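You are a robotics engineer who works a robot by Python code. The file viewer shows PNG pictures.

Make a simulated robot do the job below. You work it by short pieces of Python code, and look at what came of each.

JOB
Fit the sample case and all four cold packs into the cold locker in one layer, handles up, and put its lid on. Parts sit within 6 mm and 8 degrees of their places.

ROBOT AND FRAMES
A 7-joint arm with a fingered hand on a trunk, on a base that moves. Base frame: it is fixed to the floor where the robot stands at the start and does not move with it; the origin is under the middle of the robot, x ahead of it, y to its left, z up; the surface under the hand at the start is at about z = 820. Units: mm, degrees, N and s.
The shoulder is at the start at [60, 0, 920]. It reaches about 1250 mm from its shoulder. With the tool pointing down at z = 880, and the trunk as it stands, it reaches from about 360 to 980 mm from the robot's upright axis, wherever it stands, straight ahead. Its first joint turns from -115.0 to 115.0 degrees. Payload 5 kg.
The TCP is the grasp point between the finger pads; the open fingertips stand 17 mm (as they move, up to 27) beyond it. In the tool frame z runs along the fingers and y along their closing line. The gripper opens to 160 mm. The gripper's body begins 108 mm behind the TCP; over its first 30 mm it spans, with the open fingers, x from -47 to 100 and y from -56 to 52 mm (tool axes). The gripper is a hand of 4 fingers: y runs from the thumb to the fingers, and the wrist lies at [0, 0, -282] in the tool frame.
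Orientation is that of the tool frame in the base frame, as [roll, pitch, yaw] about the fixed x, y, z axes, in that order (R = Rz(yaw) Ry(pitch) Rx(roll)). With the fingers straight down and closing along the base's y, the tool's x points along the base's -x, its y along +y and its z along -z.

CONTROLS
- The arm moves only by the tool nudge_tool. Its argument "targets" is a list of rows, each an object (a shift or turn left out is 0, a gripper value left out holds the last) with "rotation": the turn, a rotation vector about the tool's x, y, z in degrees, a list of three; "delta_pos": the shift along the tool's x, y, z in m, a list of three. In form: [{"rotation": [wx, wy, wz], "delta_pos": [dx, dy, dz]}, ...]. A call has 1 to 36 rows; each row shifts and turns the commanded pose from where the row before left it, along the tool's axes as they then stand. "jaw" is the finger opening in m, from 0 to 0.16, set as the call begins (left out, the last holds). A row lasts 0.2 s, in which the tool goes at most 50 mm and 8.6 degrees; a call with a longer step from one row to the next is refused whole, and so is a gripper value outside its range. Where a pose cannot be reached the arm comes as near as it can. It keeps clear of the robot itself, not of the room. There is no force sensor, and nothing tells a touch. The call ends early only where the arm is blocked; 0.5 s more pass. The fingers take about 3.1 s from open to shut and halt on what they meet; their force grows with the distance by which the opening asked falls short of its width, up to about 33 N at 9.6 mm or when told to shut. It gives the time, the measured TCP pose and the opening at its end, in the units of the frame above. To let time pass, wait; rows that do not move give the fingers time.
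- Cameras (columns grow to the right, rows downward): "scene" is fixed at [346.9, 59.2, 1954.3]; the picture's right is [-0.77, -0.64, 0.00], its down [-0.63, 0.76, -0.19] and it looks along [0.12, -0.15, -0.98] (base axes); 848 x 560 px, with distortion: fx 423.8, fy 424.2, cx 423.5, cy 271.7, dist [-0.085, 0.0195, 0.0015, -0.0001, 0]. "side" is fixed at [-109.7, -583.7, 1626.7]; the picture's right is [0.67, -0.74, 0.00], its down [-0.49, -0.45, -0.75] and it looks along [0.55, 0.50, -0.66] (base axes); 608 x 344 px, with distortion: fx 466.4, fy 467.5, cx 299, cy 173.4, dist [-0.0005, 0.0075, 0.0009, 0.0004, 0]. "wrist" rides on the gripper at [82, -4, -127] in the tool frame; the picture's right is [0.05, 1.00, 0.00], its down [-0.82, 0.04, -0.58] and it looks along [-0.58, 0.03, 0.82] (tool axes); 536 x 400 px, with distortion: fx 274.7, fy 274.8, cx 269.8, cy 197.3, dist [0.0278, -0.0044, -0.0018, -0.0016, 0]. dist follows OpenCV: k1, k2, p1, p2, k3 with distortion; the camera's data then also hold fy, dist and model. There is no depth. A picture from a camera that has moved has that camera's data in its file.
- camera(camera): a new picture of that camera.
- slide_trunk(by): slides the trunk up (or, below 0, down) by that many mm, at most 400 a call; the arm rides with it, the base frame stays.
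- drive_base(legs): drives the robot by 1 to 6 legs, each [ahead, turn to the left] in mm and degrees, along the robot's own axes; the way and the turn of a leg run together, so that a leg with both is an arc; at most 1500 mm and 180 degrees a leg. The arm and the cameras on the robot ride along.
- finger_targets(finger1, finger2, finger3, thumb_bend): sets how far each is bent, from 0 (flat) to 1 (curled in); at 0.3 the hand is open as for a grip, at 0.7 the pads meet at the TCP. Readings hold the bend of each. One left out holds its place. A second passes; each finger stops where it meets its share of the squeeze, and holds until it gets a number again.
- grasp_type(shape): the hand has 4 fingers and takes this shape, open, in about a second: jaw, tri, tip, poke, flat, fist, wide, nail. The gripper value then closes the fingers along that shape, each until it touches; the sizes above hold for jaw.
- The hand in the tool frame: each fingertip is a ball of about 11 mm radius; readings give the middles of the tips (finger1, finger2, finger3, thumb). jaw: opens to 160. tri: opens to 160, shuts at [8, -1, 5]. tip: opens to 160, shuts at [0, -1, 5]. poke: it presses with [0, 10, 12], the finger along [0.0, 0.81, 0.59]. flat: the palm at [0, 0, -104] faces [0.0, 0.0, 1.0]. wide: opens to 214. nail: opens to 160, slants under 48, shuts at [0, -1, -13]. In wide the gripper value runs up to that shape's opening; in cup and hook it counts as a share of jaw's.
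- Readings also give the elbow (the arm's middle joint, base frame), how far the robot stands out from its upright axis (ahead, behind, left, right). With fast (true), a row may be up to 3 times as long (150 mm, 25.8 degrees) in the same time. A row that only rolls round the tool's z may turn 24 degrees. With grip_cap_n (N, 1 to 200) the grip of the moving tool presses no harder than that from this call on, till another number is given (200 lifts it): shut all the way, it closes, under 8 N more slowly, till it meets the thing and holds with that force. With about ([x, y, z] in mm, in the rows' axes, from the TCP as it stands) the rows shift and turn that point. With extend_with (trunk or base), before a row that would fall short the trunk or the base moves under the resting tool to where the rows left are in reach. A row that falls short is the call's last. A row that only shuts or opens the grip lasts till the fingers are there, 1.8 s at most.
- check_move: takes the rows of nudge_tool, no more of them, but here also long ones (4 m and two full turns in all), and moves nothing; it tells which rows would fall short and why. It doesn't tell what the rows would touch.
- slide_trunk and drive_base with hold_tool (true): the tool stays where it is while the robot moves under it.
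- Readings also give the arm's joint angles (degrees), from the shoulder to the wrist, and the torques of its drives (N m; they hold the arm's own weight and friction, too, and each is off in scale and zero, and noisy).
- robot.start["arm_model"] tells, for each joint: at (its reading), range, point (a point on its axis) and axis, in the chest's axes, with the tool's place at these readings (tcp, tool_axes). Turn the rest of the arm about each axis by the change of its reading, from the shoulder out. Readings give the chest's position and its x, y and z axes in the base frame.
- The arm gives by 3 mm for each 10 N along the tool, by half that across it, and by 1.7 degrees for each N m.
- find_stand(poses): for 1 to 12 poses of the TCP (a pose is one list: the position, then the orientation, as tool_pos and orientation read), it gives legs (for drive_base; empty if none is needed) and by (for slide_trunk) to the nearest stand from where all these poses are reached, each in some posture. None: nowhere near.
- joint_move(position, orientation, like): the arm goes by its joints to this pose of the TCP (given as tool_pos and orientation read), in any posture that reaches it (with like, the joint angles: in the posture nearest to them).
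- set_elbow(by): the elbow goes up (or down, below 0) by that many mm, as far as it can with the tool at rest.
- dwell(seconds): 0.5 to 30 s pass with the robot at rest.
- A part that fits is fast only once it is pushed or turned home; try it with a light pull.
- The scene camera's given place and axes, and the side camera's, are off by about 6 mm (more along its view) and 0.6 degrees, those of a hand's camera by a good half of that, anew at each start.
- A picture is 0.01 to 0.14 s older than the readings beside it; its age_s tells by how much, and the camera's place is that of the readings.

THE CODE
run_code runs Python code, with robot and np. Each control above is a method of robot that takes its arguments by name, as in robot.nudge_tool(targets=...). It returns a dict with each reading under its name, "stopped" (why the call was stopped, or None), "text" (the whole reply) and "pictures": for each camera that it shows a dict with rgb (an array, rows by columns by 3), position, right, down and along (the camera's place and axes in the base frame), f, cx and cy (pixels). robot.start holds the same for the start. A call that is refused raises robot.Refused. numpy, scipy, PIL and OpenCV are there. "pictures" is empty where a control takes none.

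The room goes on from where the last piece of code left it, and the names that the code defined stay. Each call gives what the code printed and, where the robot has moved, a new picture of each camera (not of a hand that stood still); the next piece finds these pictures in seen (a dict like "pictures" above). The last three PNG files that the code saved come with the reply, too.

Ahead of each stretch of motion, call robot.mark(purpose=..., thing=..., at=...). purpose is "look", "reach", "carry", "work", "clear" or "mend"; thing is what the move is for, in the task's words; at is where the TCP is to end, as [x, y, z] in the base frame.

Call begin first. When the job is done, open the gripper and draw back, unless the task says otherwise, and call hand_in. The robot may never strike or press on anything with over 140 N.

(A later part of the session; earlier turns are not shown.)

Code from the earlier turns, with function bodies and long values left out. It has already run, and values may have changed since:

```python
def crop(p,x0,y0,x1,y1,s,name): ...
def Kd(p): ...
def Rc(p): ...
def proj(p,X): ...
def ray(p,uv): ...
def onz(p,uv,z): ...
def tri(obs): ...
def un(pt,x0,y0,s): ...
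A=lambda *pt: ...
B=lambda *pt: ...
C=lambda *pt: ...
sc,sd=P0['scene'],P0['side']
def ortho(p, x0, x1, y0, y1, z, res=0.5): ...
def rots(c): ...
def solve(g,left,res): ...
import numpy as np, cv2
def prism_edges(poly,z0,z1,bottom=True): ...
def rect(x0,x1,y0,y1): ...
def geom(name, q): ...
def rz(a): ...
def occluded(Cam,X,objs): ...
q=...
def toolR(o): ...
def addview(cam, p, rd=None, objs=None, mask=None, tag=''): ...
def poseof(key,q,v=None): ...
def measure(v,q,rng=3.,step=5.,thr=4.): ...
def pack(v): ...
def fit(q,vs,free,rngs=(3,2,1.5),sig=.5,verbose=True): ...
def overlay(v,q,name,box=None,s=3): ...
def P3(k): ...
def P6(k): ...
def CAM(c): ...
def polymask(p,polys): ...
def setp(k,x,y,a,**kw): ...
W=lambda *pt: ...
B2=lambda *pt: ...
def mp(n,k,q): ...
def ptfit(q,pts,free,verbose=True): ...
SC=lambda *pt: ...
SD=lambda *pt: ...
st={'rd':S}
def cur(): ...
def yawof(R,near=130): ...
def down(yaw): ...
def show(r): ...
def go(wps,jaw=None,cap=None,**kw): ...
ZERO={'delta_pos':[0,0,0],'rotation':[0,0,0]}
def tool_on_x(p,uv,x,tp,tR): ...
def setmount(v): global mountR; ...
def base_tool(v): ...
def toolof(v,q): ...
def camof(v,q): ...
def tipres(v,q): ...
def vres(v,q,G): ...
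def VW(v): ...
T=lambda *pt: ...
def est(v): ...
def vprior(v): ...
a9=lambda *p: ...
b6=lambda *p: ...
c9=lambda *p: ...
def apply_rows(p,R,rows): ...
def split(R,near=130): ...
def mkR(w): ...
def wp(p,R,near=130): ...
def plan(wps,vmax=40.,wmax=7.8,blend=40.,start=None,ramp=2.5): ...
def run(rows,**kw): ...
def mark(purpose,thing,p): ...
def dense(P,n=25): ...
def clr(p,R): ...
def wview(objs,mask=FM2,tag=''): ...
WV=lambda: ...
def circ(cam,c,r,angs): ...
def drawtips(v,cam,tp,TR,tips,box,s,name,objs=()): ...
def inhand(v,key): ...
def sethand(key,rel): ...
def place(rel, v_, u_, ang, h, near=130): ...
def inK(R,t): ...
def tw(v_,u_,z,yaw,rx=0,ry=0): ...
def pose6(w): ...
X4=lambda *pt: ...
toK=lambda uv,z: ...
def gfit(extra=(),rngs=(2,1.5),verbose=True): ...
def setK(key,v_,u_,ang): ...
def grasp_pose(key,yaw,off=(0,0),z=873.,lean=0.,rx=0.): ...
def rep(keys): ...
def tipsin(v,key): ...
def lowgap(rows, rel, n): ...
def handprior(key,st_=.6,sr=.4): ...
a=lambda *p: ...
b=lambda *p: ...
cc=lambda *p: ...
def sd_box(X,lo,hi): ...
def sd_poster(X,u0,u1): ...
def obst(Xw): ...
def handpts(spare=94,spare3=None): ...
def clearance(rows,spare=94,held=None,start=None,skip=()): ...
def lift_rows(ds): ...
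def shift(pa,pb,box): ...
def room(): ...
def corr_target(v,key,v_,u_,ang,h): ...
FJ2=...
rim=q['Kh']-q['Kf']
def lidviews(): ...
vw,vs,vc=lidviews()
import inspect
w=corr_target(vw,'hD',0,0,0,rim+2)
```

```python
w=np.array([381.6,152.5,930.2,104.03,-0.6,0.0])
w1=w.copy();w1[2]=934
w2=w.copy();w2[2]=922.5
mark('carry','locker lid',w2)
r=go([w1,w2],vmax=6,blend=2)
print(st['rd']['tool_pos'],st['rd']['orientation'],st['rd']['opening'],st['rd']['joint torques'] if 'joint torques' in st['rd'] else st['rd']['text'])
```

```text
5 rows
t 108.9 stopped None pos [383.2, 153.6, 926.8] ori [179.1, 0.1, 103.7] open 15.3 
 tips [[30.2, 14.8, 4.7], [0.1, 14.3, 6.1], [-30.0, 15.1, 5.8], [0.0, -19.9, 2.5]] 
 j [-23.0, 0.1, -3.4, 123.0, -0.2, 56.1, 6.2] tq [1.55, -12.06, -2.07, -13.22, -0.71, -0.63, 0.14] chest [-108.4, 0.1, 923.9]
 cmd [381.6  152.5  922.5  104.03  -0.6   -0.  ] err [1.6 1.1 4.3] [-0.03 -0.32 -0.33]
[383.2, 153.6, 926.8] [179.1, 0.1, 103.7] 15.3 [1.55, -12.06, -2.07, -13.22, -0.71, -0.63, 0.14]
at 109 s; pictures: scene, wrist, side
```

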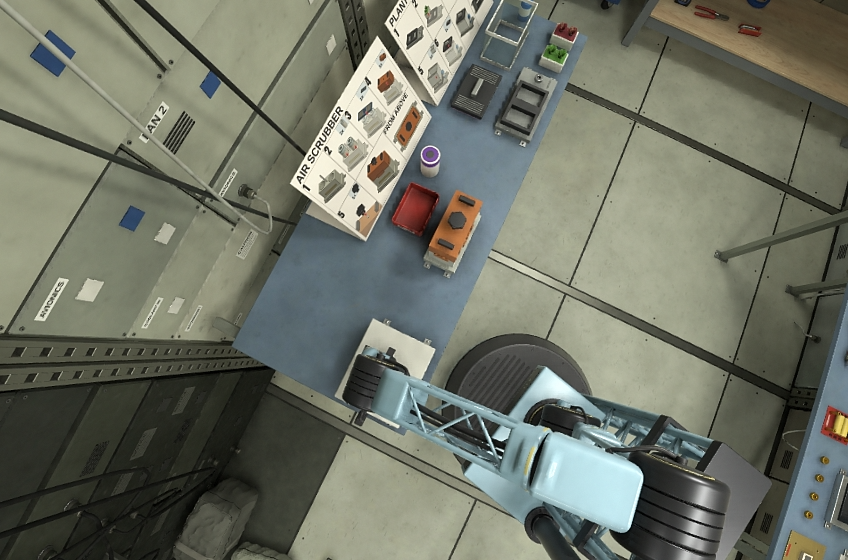

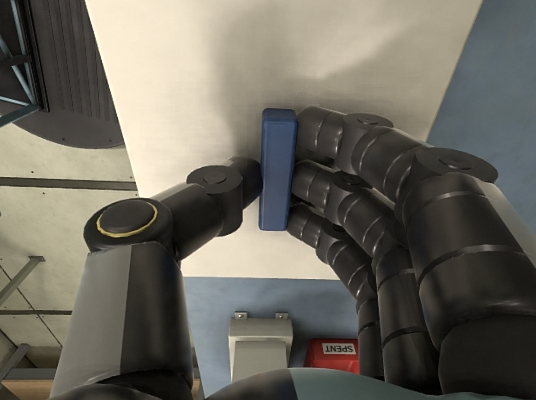

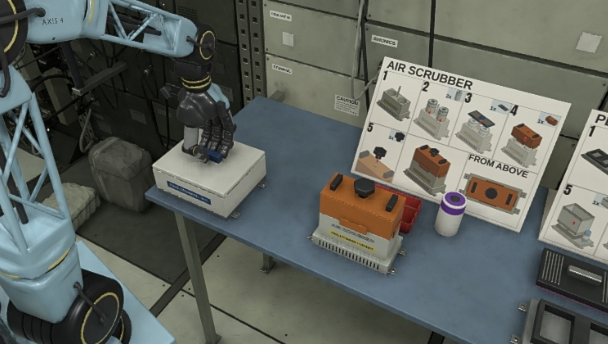

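```python
q0=dict(q)
vw,vs,vc=lidviews()
print('by reading',inK(*poseof('hD',q,vw)))
crop(seen['side'],140,120,280,230,8,'a.png')
overlay(vs,q,'b.png',(140,120,280,230),8)
overlay(vw,q,'c.png',(0,0,536,400),2)
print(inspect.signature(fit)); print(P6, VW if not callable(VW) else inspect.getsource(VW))
```

```text
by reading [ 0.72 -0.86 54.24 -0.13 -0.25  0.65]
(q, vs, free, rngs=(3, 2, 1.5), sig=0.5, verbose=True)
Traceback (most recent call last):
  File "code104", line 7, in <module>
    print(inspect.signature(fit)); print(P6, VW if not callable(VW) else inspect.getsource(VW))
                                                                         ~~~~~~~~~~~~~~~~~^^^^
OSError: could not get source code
at 109 s; pictures: a.png, b.png, c.png
```

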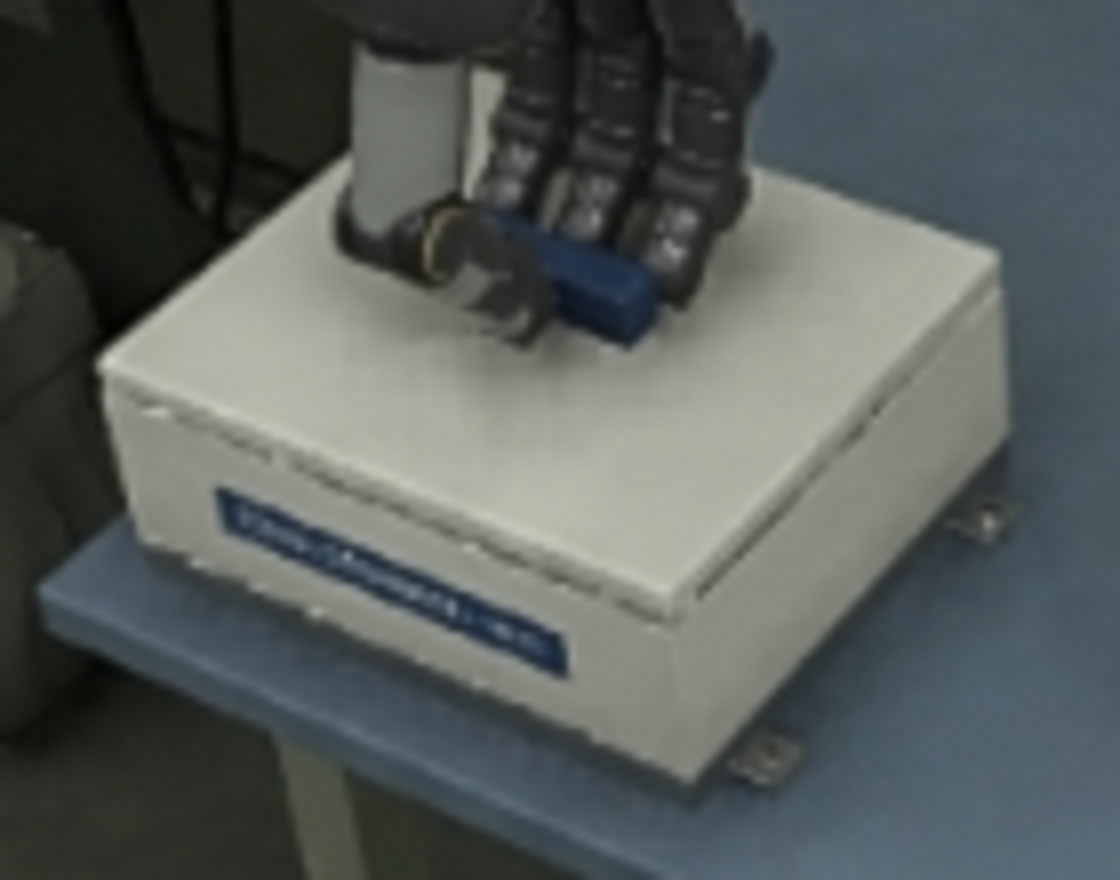

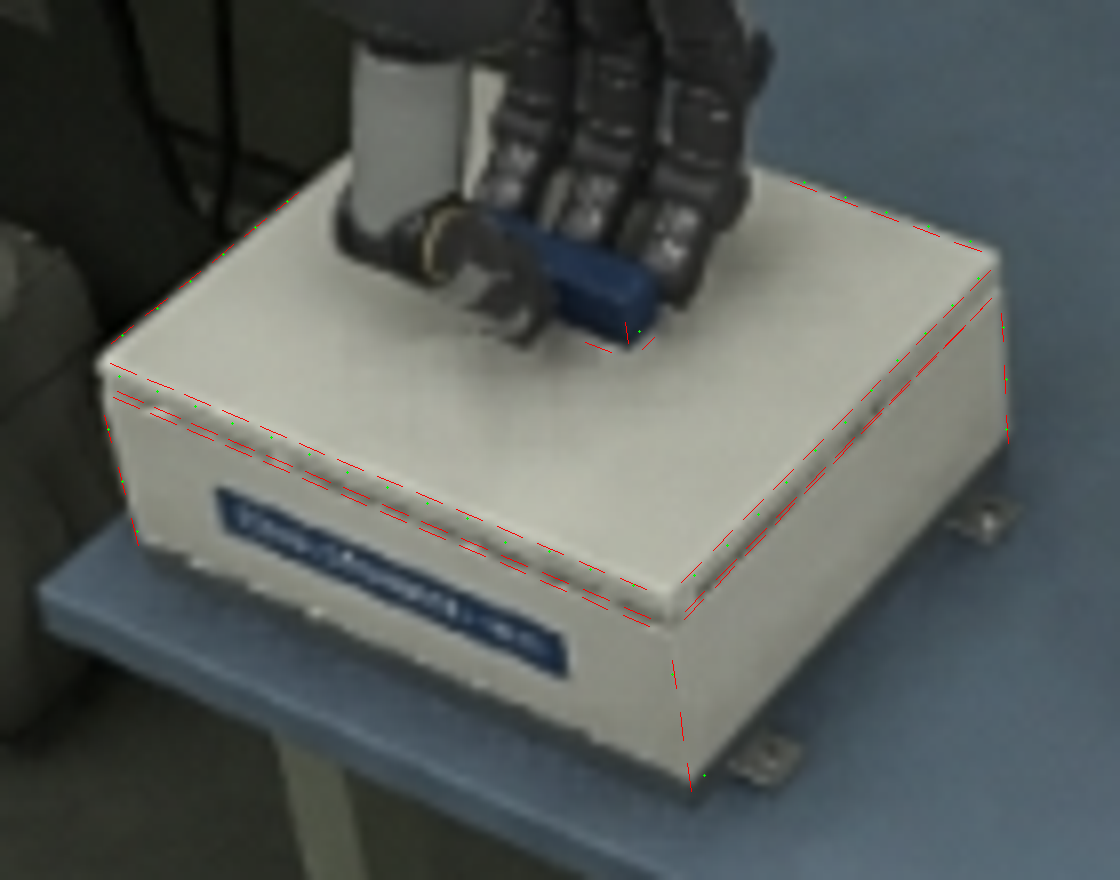

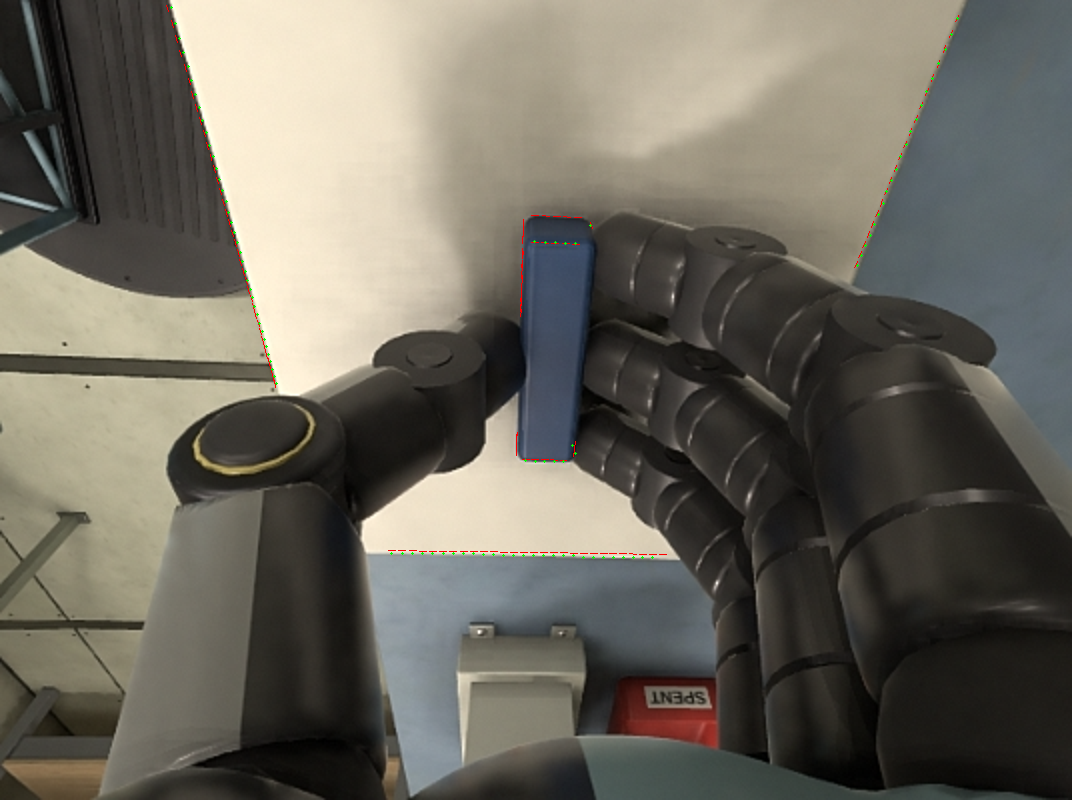

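```python
w3=wp(*st['cmd']).copy();w3[2]-=6
mark('work','locker lid',w3)
r=run(lift_rows([-3,-3]))
print(wp(*st['cmd']))
```

```text
t 109.5 stopped None pos [382.6, 155.2, 924.6] ori [179.1, -0.1, 103.7] open 14.8 
 tips [[30.0, 15.7, 5.3], [0.1, 14.3, 6.1], [-30.0, 15.1, 5.8], [0.0, -19.9, 2.5]] 
 j [-22.9, 0.3, -3.4, 123.1, 0.1, 55.8, 5.9] tq [0.8, -6.38, -1.84, -8.17, -0.38, -0.92, 0.02] chest [-108.9, 0.3, 925.0]
 cmd [381.6  152.5  916.5  104.03  -0.6   -0.  ] err [1.  2.7 8.1] [ 0.17 -0.27 -0.33]
[381.6  152.5  916.5  104.03  -0.6   -0.  ]
at 110 s; pictures: scene, wrist, side
```

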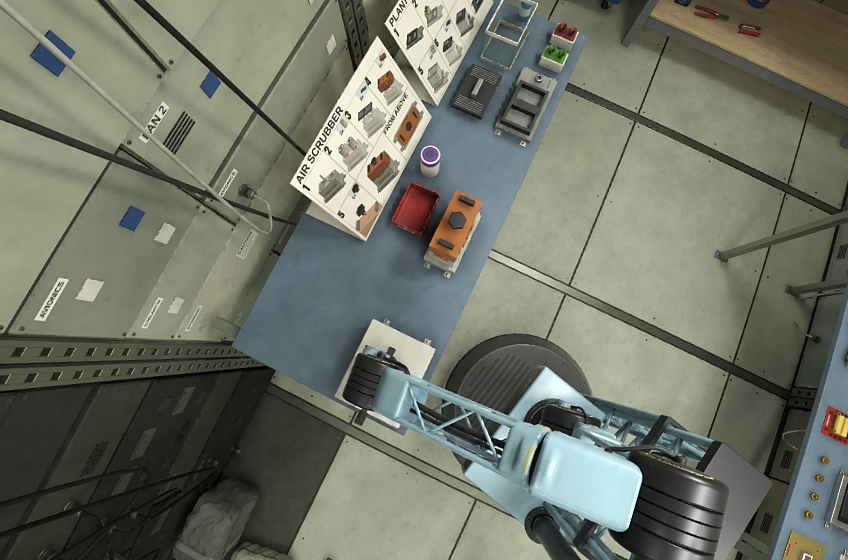

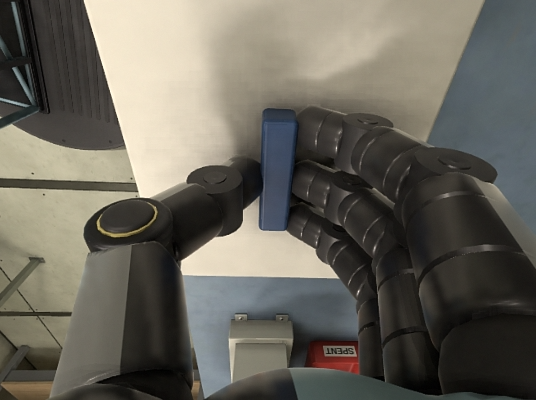

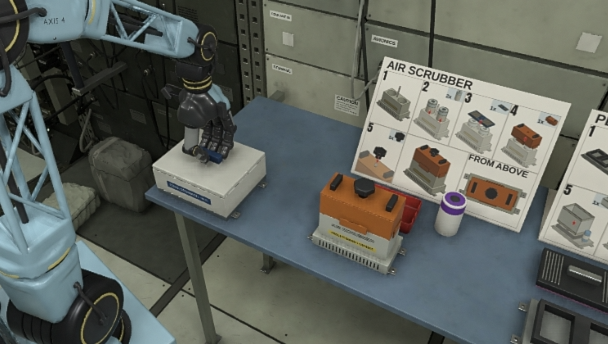

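```python
vw2,vs2,vc2=lidviews()
print('by reading',inK(*poseof('hD',q,vw2)))
crop(seen['side'],140,120,280,230,8,'a.png')
overlay(vs2,q,'b.png',(140,120,280,230),8)
overlay(vw2,q,'c.png',(0,0,536,400),2)
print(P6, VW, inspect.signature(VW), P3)
try: print(P6('hD'), VW(vw2))
except Exception as e: print(e)
```

```text
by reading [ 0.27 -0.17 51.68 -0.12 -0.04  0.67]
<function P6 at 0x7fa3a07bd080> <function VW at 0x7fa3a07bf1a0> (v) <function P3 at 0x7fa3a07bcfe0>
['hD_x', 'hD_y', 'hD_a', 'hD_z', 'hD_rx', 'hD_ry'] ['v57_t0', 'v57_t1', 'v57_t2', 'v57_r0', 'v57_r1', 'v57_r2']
at 110 s; pictures: a.png, b.png, c.png
```

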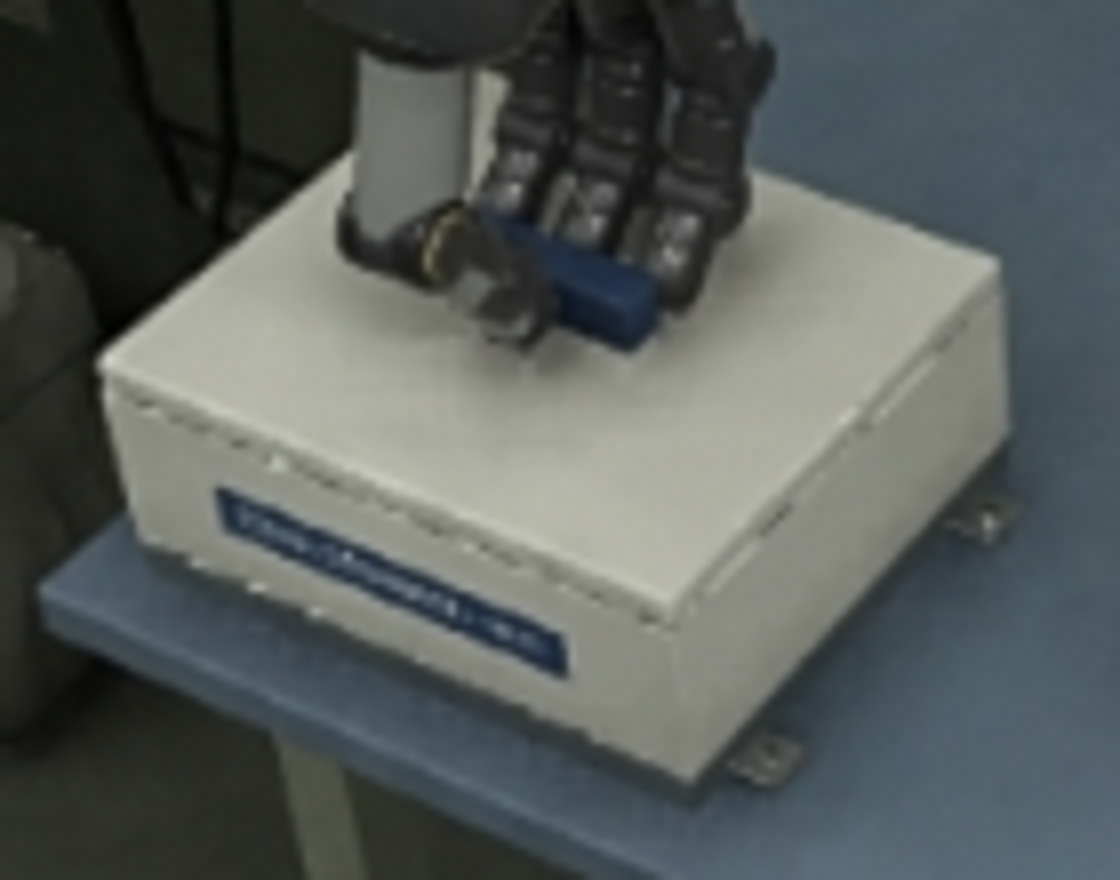

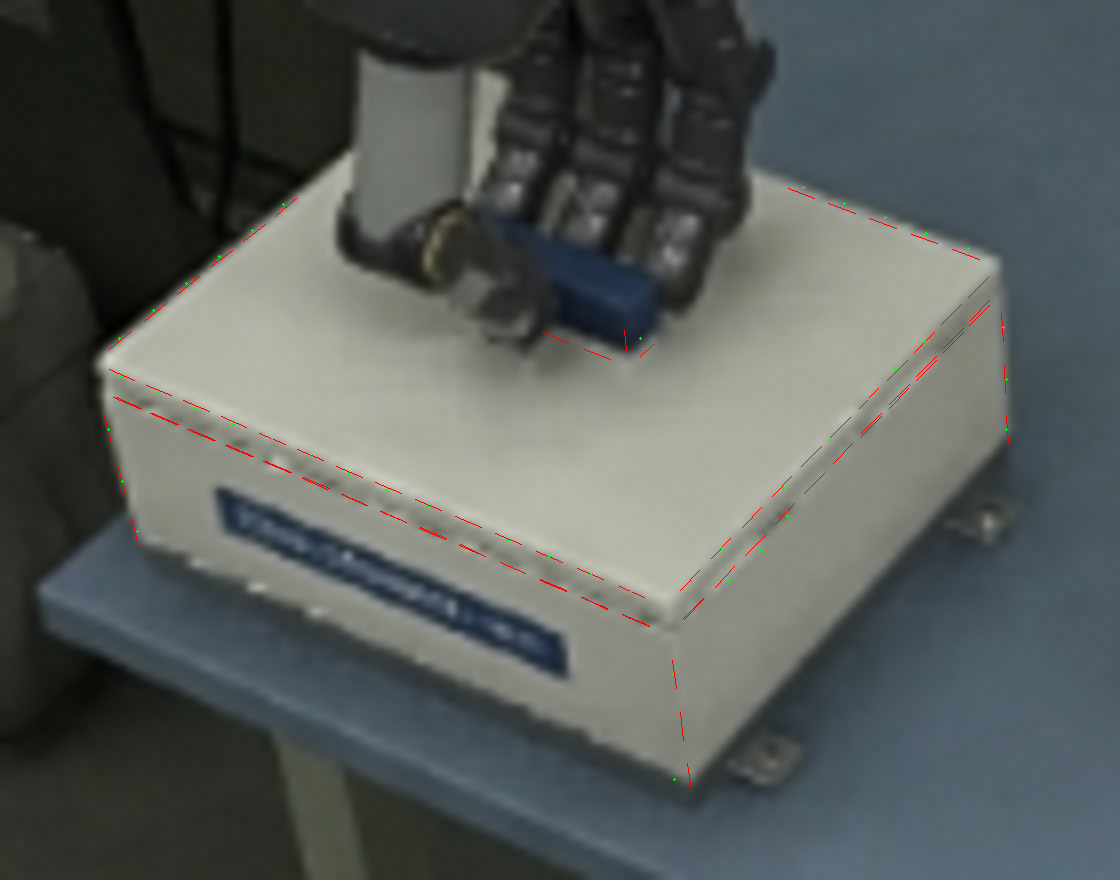

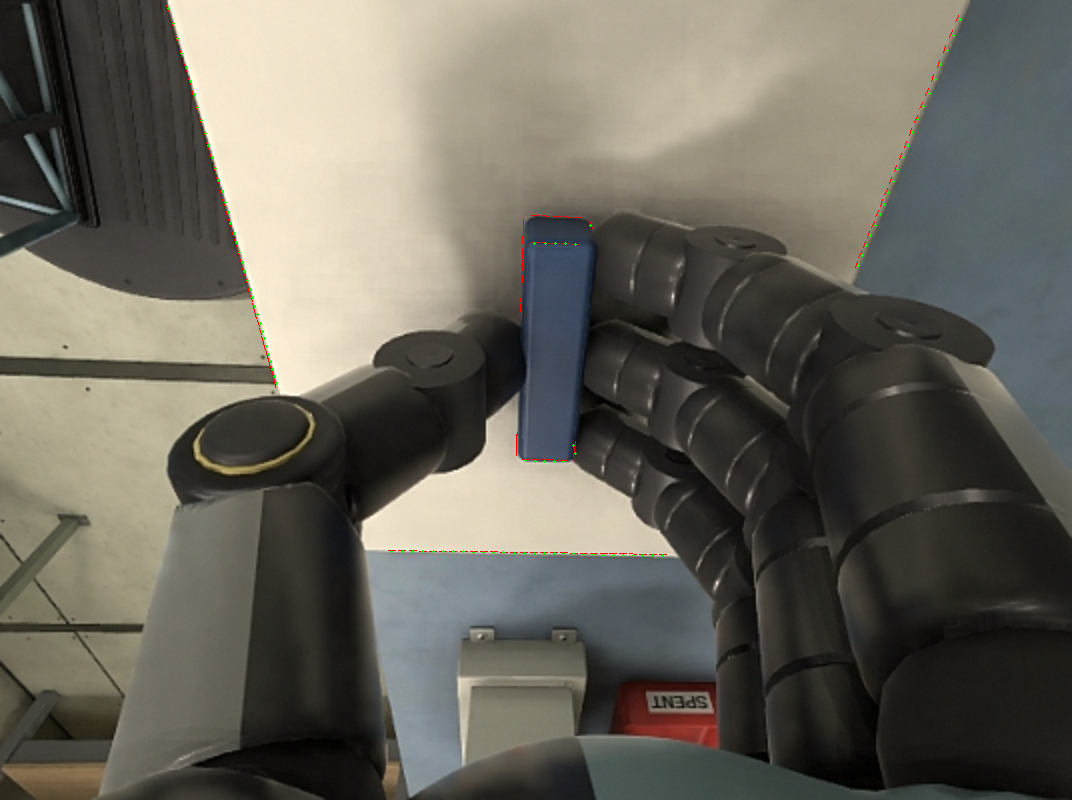

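```python
w4=wp(*st['cmd']).copy()
wend=np.array([330,120,1080,104.03,0,0.])
mark('clear','locker lid',wend)
r=run(lift_rows([3,3])+[ZERO]*3,jaw=0.036)
assert r['stopped'] is None and r['opening']>26, r['text']
wa=wp(*st['cmd']).copy();wa[2]=985
r=go([wa,wend],vmax=40,blend=25)
```

```text
t 111.0 stopped None pos [382.8, 155.2, 924.9] ori [179.3, -0.2, 103.5] open 42.9 
 tips [[30.2, 29.1, 5.9], [-0.2, 28.3, 6.2], [-29.8, 29.9, 6.0], [-0.8, -36.6, 4.1]] 
 j [-22.9, 0.2, -3.4, 123.1, 0.1, 56.0, 6.0] tq [-0.9, -12.8, -0.48, -12.89, 0.08, 0.11, 0.0] chest [-108.7, -1.1, 924.6]
 cmd [381.6  152.5  922.5  104.03  -0.6   -0.  ] err [1.2 2.7 2.4] [ 0.22 -0.05 -0.53]
6 rows
t 113.0 stopped None pos [329.8, 121.2, 1080.2] ori [179.3, -0.1, 103.5] open 36.4 
 tips [[29.1, 28.7, 6.1], [-0.5, 27.7, 6.0], [-29.8, 29.2, 6.3], [-0.2, -30.4, 4.1]] 
 j [-21.7, -12.4, -3.3, 115.0, -0.8, 76.6, 5.2] tq [-1.02, -8.19, -0.46, -16.25, -0.17, -0.08, 0.08] chest [-108.7, -1.0, 924.6]
 cmd [ 330.    120.   1080.    104.03   -0.     -0.  ] err [-0.2  1.2  0.2] [ 0.26 -0.66 -0.53]
at 113 s; pictures: scene, wrist, side
```

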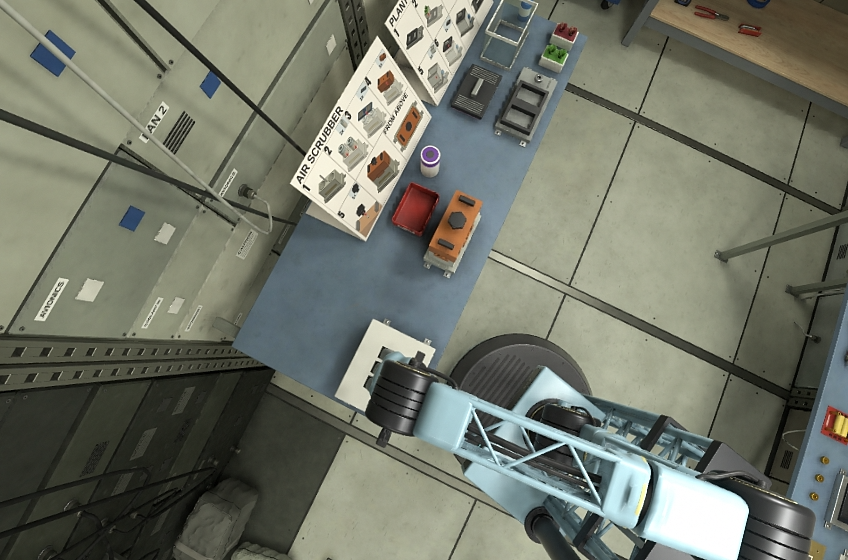

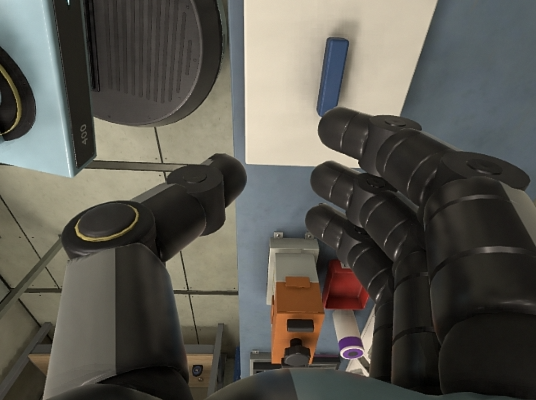

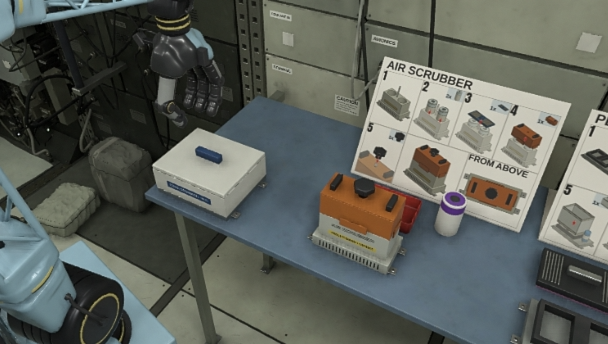

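```python
from PIL import Image
# final lid pose: fit as a free object
R_,t_=poseof('hD',q,vw2)
print(t_, [k for k in q if k.startswith('D1')])
for k in ('x','y','a'): q['D2_'+k]=q['K0_'+k]
q['D2_z']=float(t_[2]-poseof('K0',q)[1][2]);q['D2_rx']=0.;q['D2_ry']=0.
print('init',inK(*poseof('D2',q)))
vs3=addview('side',seen['side'],st['rd'],{'D':'D2','K':'K0'},polymask(sd,[[(150,0),(235,0),(235,122),(150,126)]]))
vc3=addview('scene',seen['scene'],st['rd'],{'D':'D2','K':'K0'},polymask(sc,[[(362,430),(362,380),(378,344),(430,350),(470,385),(470,445)]]))
vw3=wview({'D':'D2'},FJ2)
try:
    res=fit(q,[vs3,vc3,vw3],P6('D2'))
    qq=res if isinstance(res,dict) else q
    print('final',inK(*poseof('D2',qq)),'rim',rim)
    overlay(vs3,qq,'a.png',(140,120,280,230),8)
except Exception as e:
    import traceback;traceback.print_exc()
a=robot.start['pictures'];
Image.fromarray(np.vstack([a['side']['rgb'],seen['side']['rgb']])).resize((1216,1376)).save('b.png')
Image.fromarray(np.hstack([a['scene']['rgb'][0:450,200:620],seen['scene']['rgb'][0:450,200:620]])).resize((1680,900)).save('c.png')
```

```text
[380.24 154.65 886.49] ['D1_x', 'D1_y', 'D1_a']
init [ 0.    0.   51.68  0.    0.    0.  ]
views [(60, 'side', 71, 0.21), (61, 'scene', 35, 0.18), (62, 'wrist', 83, 0.13)]
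D2_x=379.45(0.1), D2_y=154.10(0.2), D2_a=13.72(0.1), D2_z=67.52(0.2), D2_rx=0.27(0.2), D2_ry=0.58(0.1)
final [-0.63 -0.51 53.23  0.07  0.27  0.58] rim 58.82788429936226
at 113 s; pictures: a.png, b.png, c.png
```

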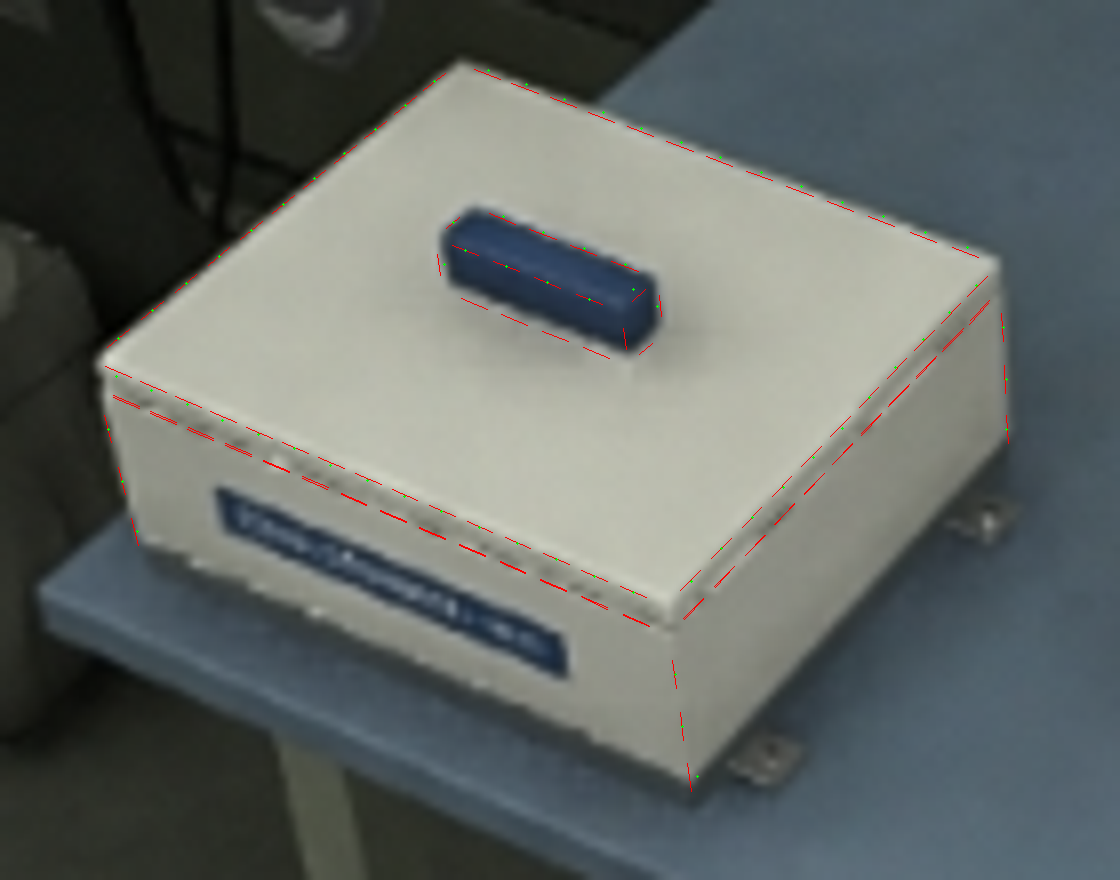

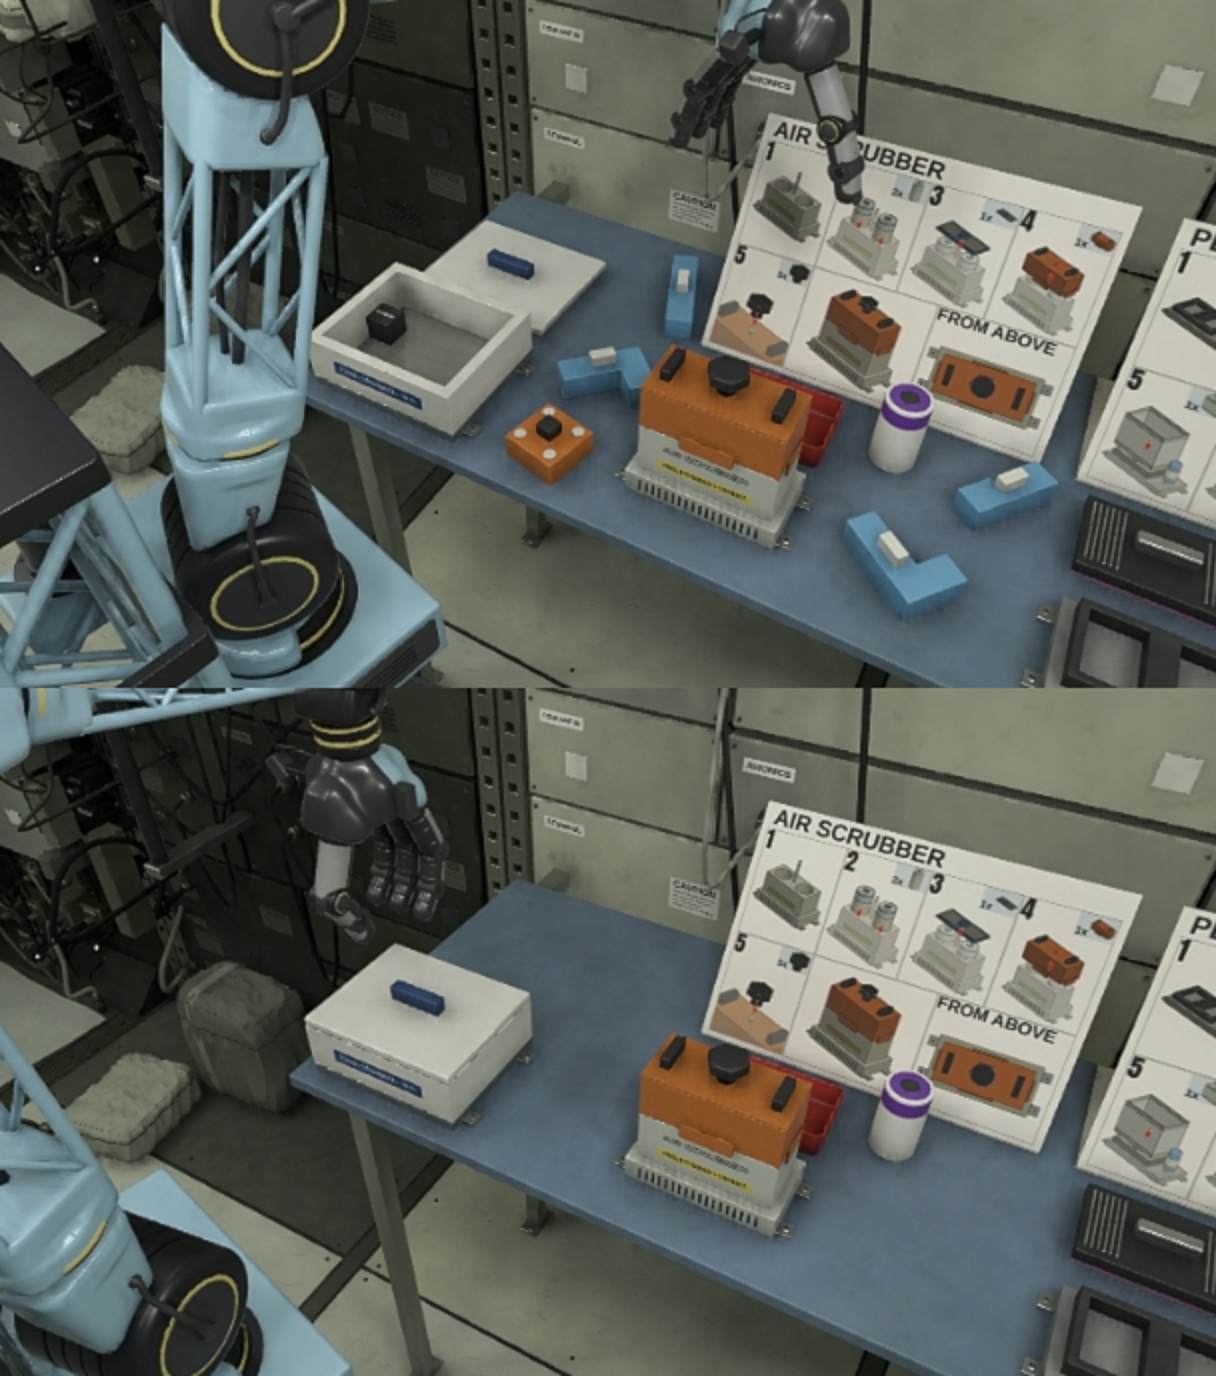

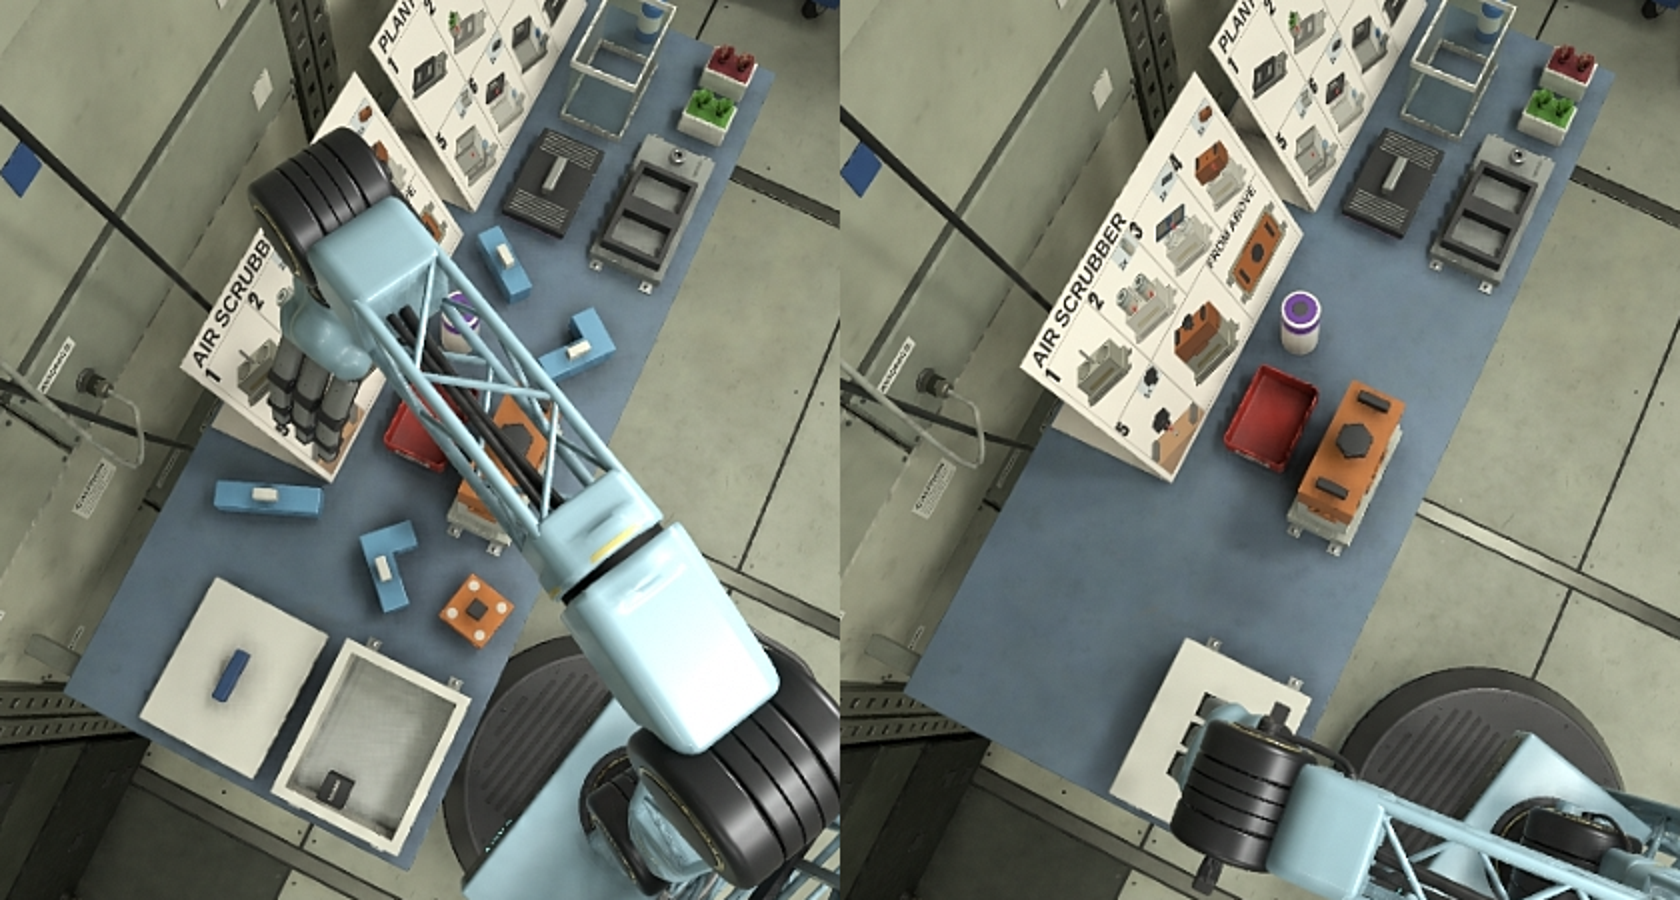

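Request:
hand_in()

```text
Handed in.
```

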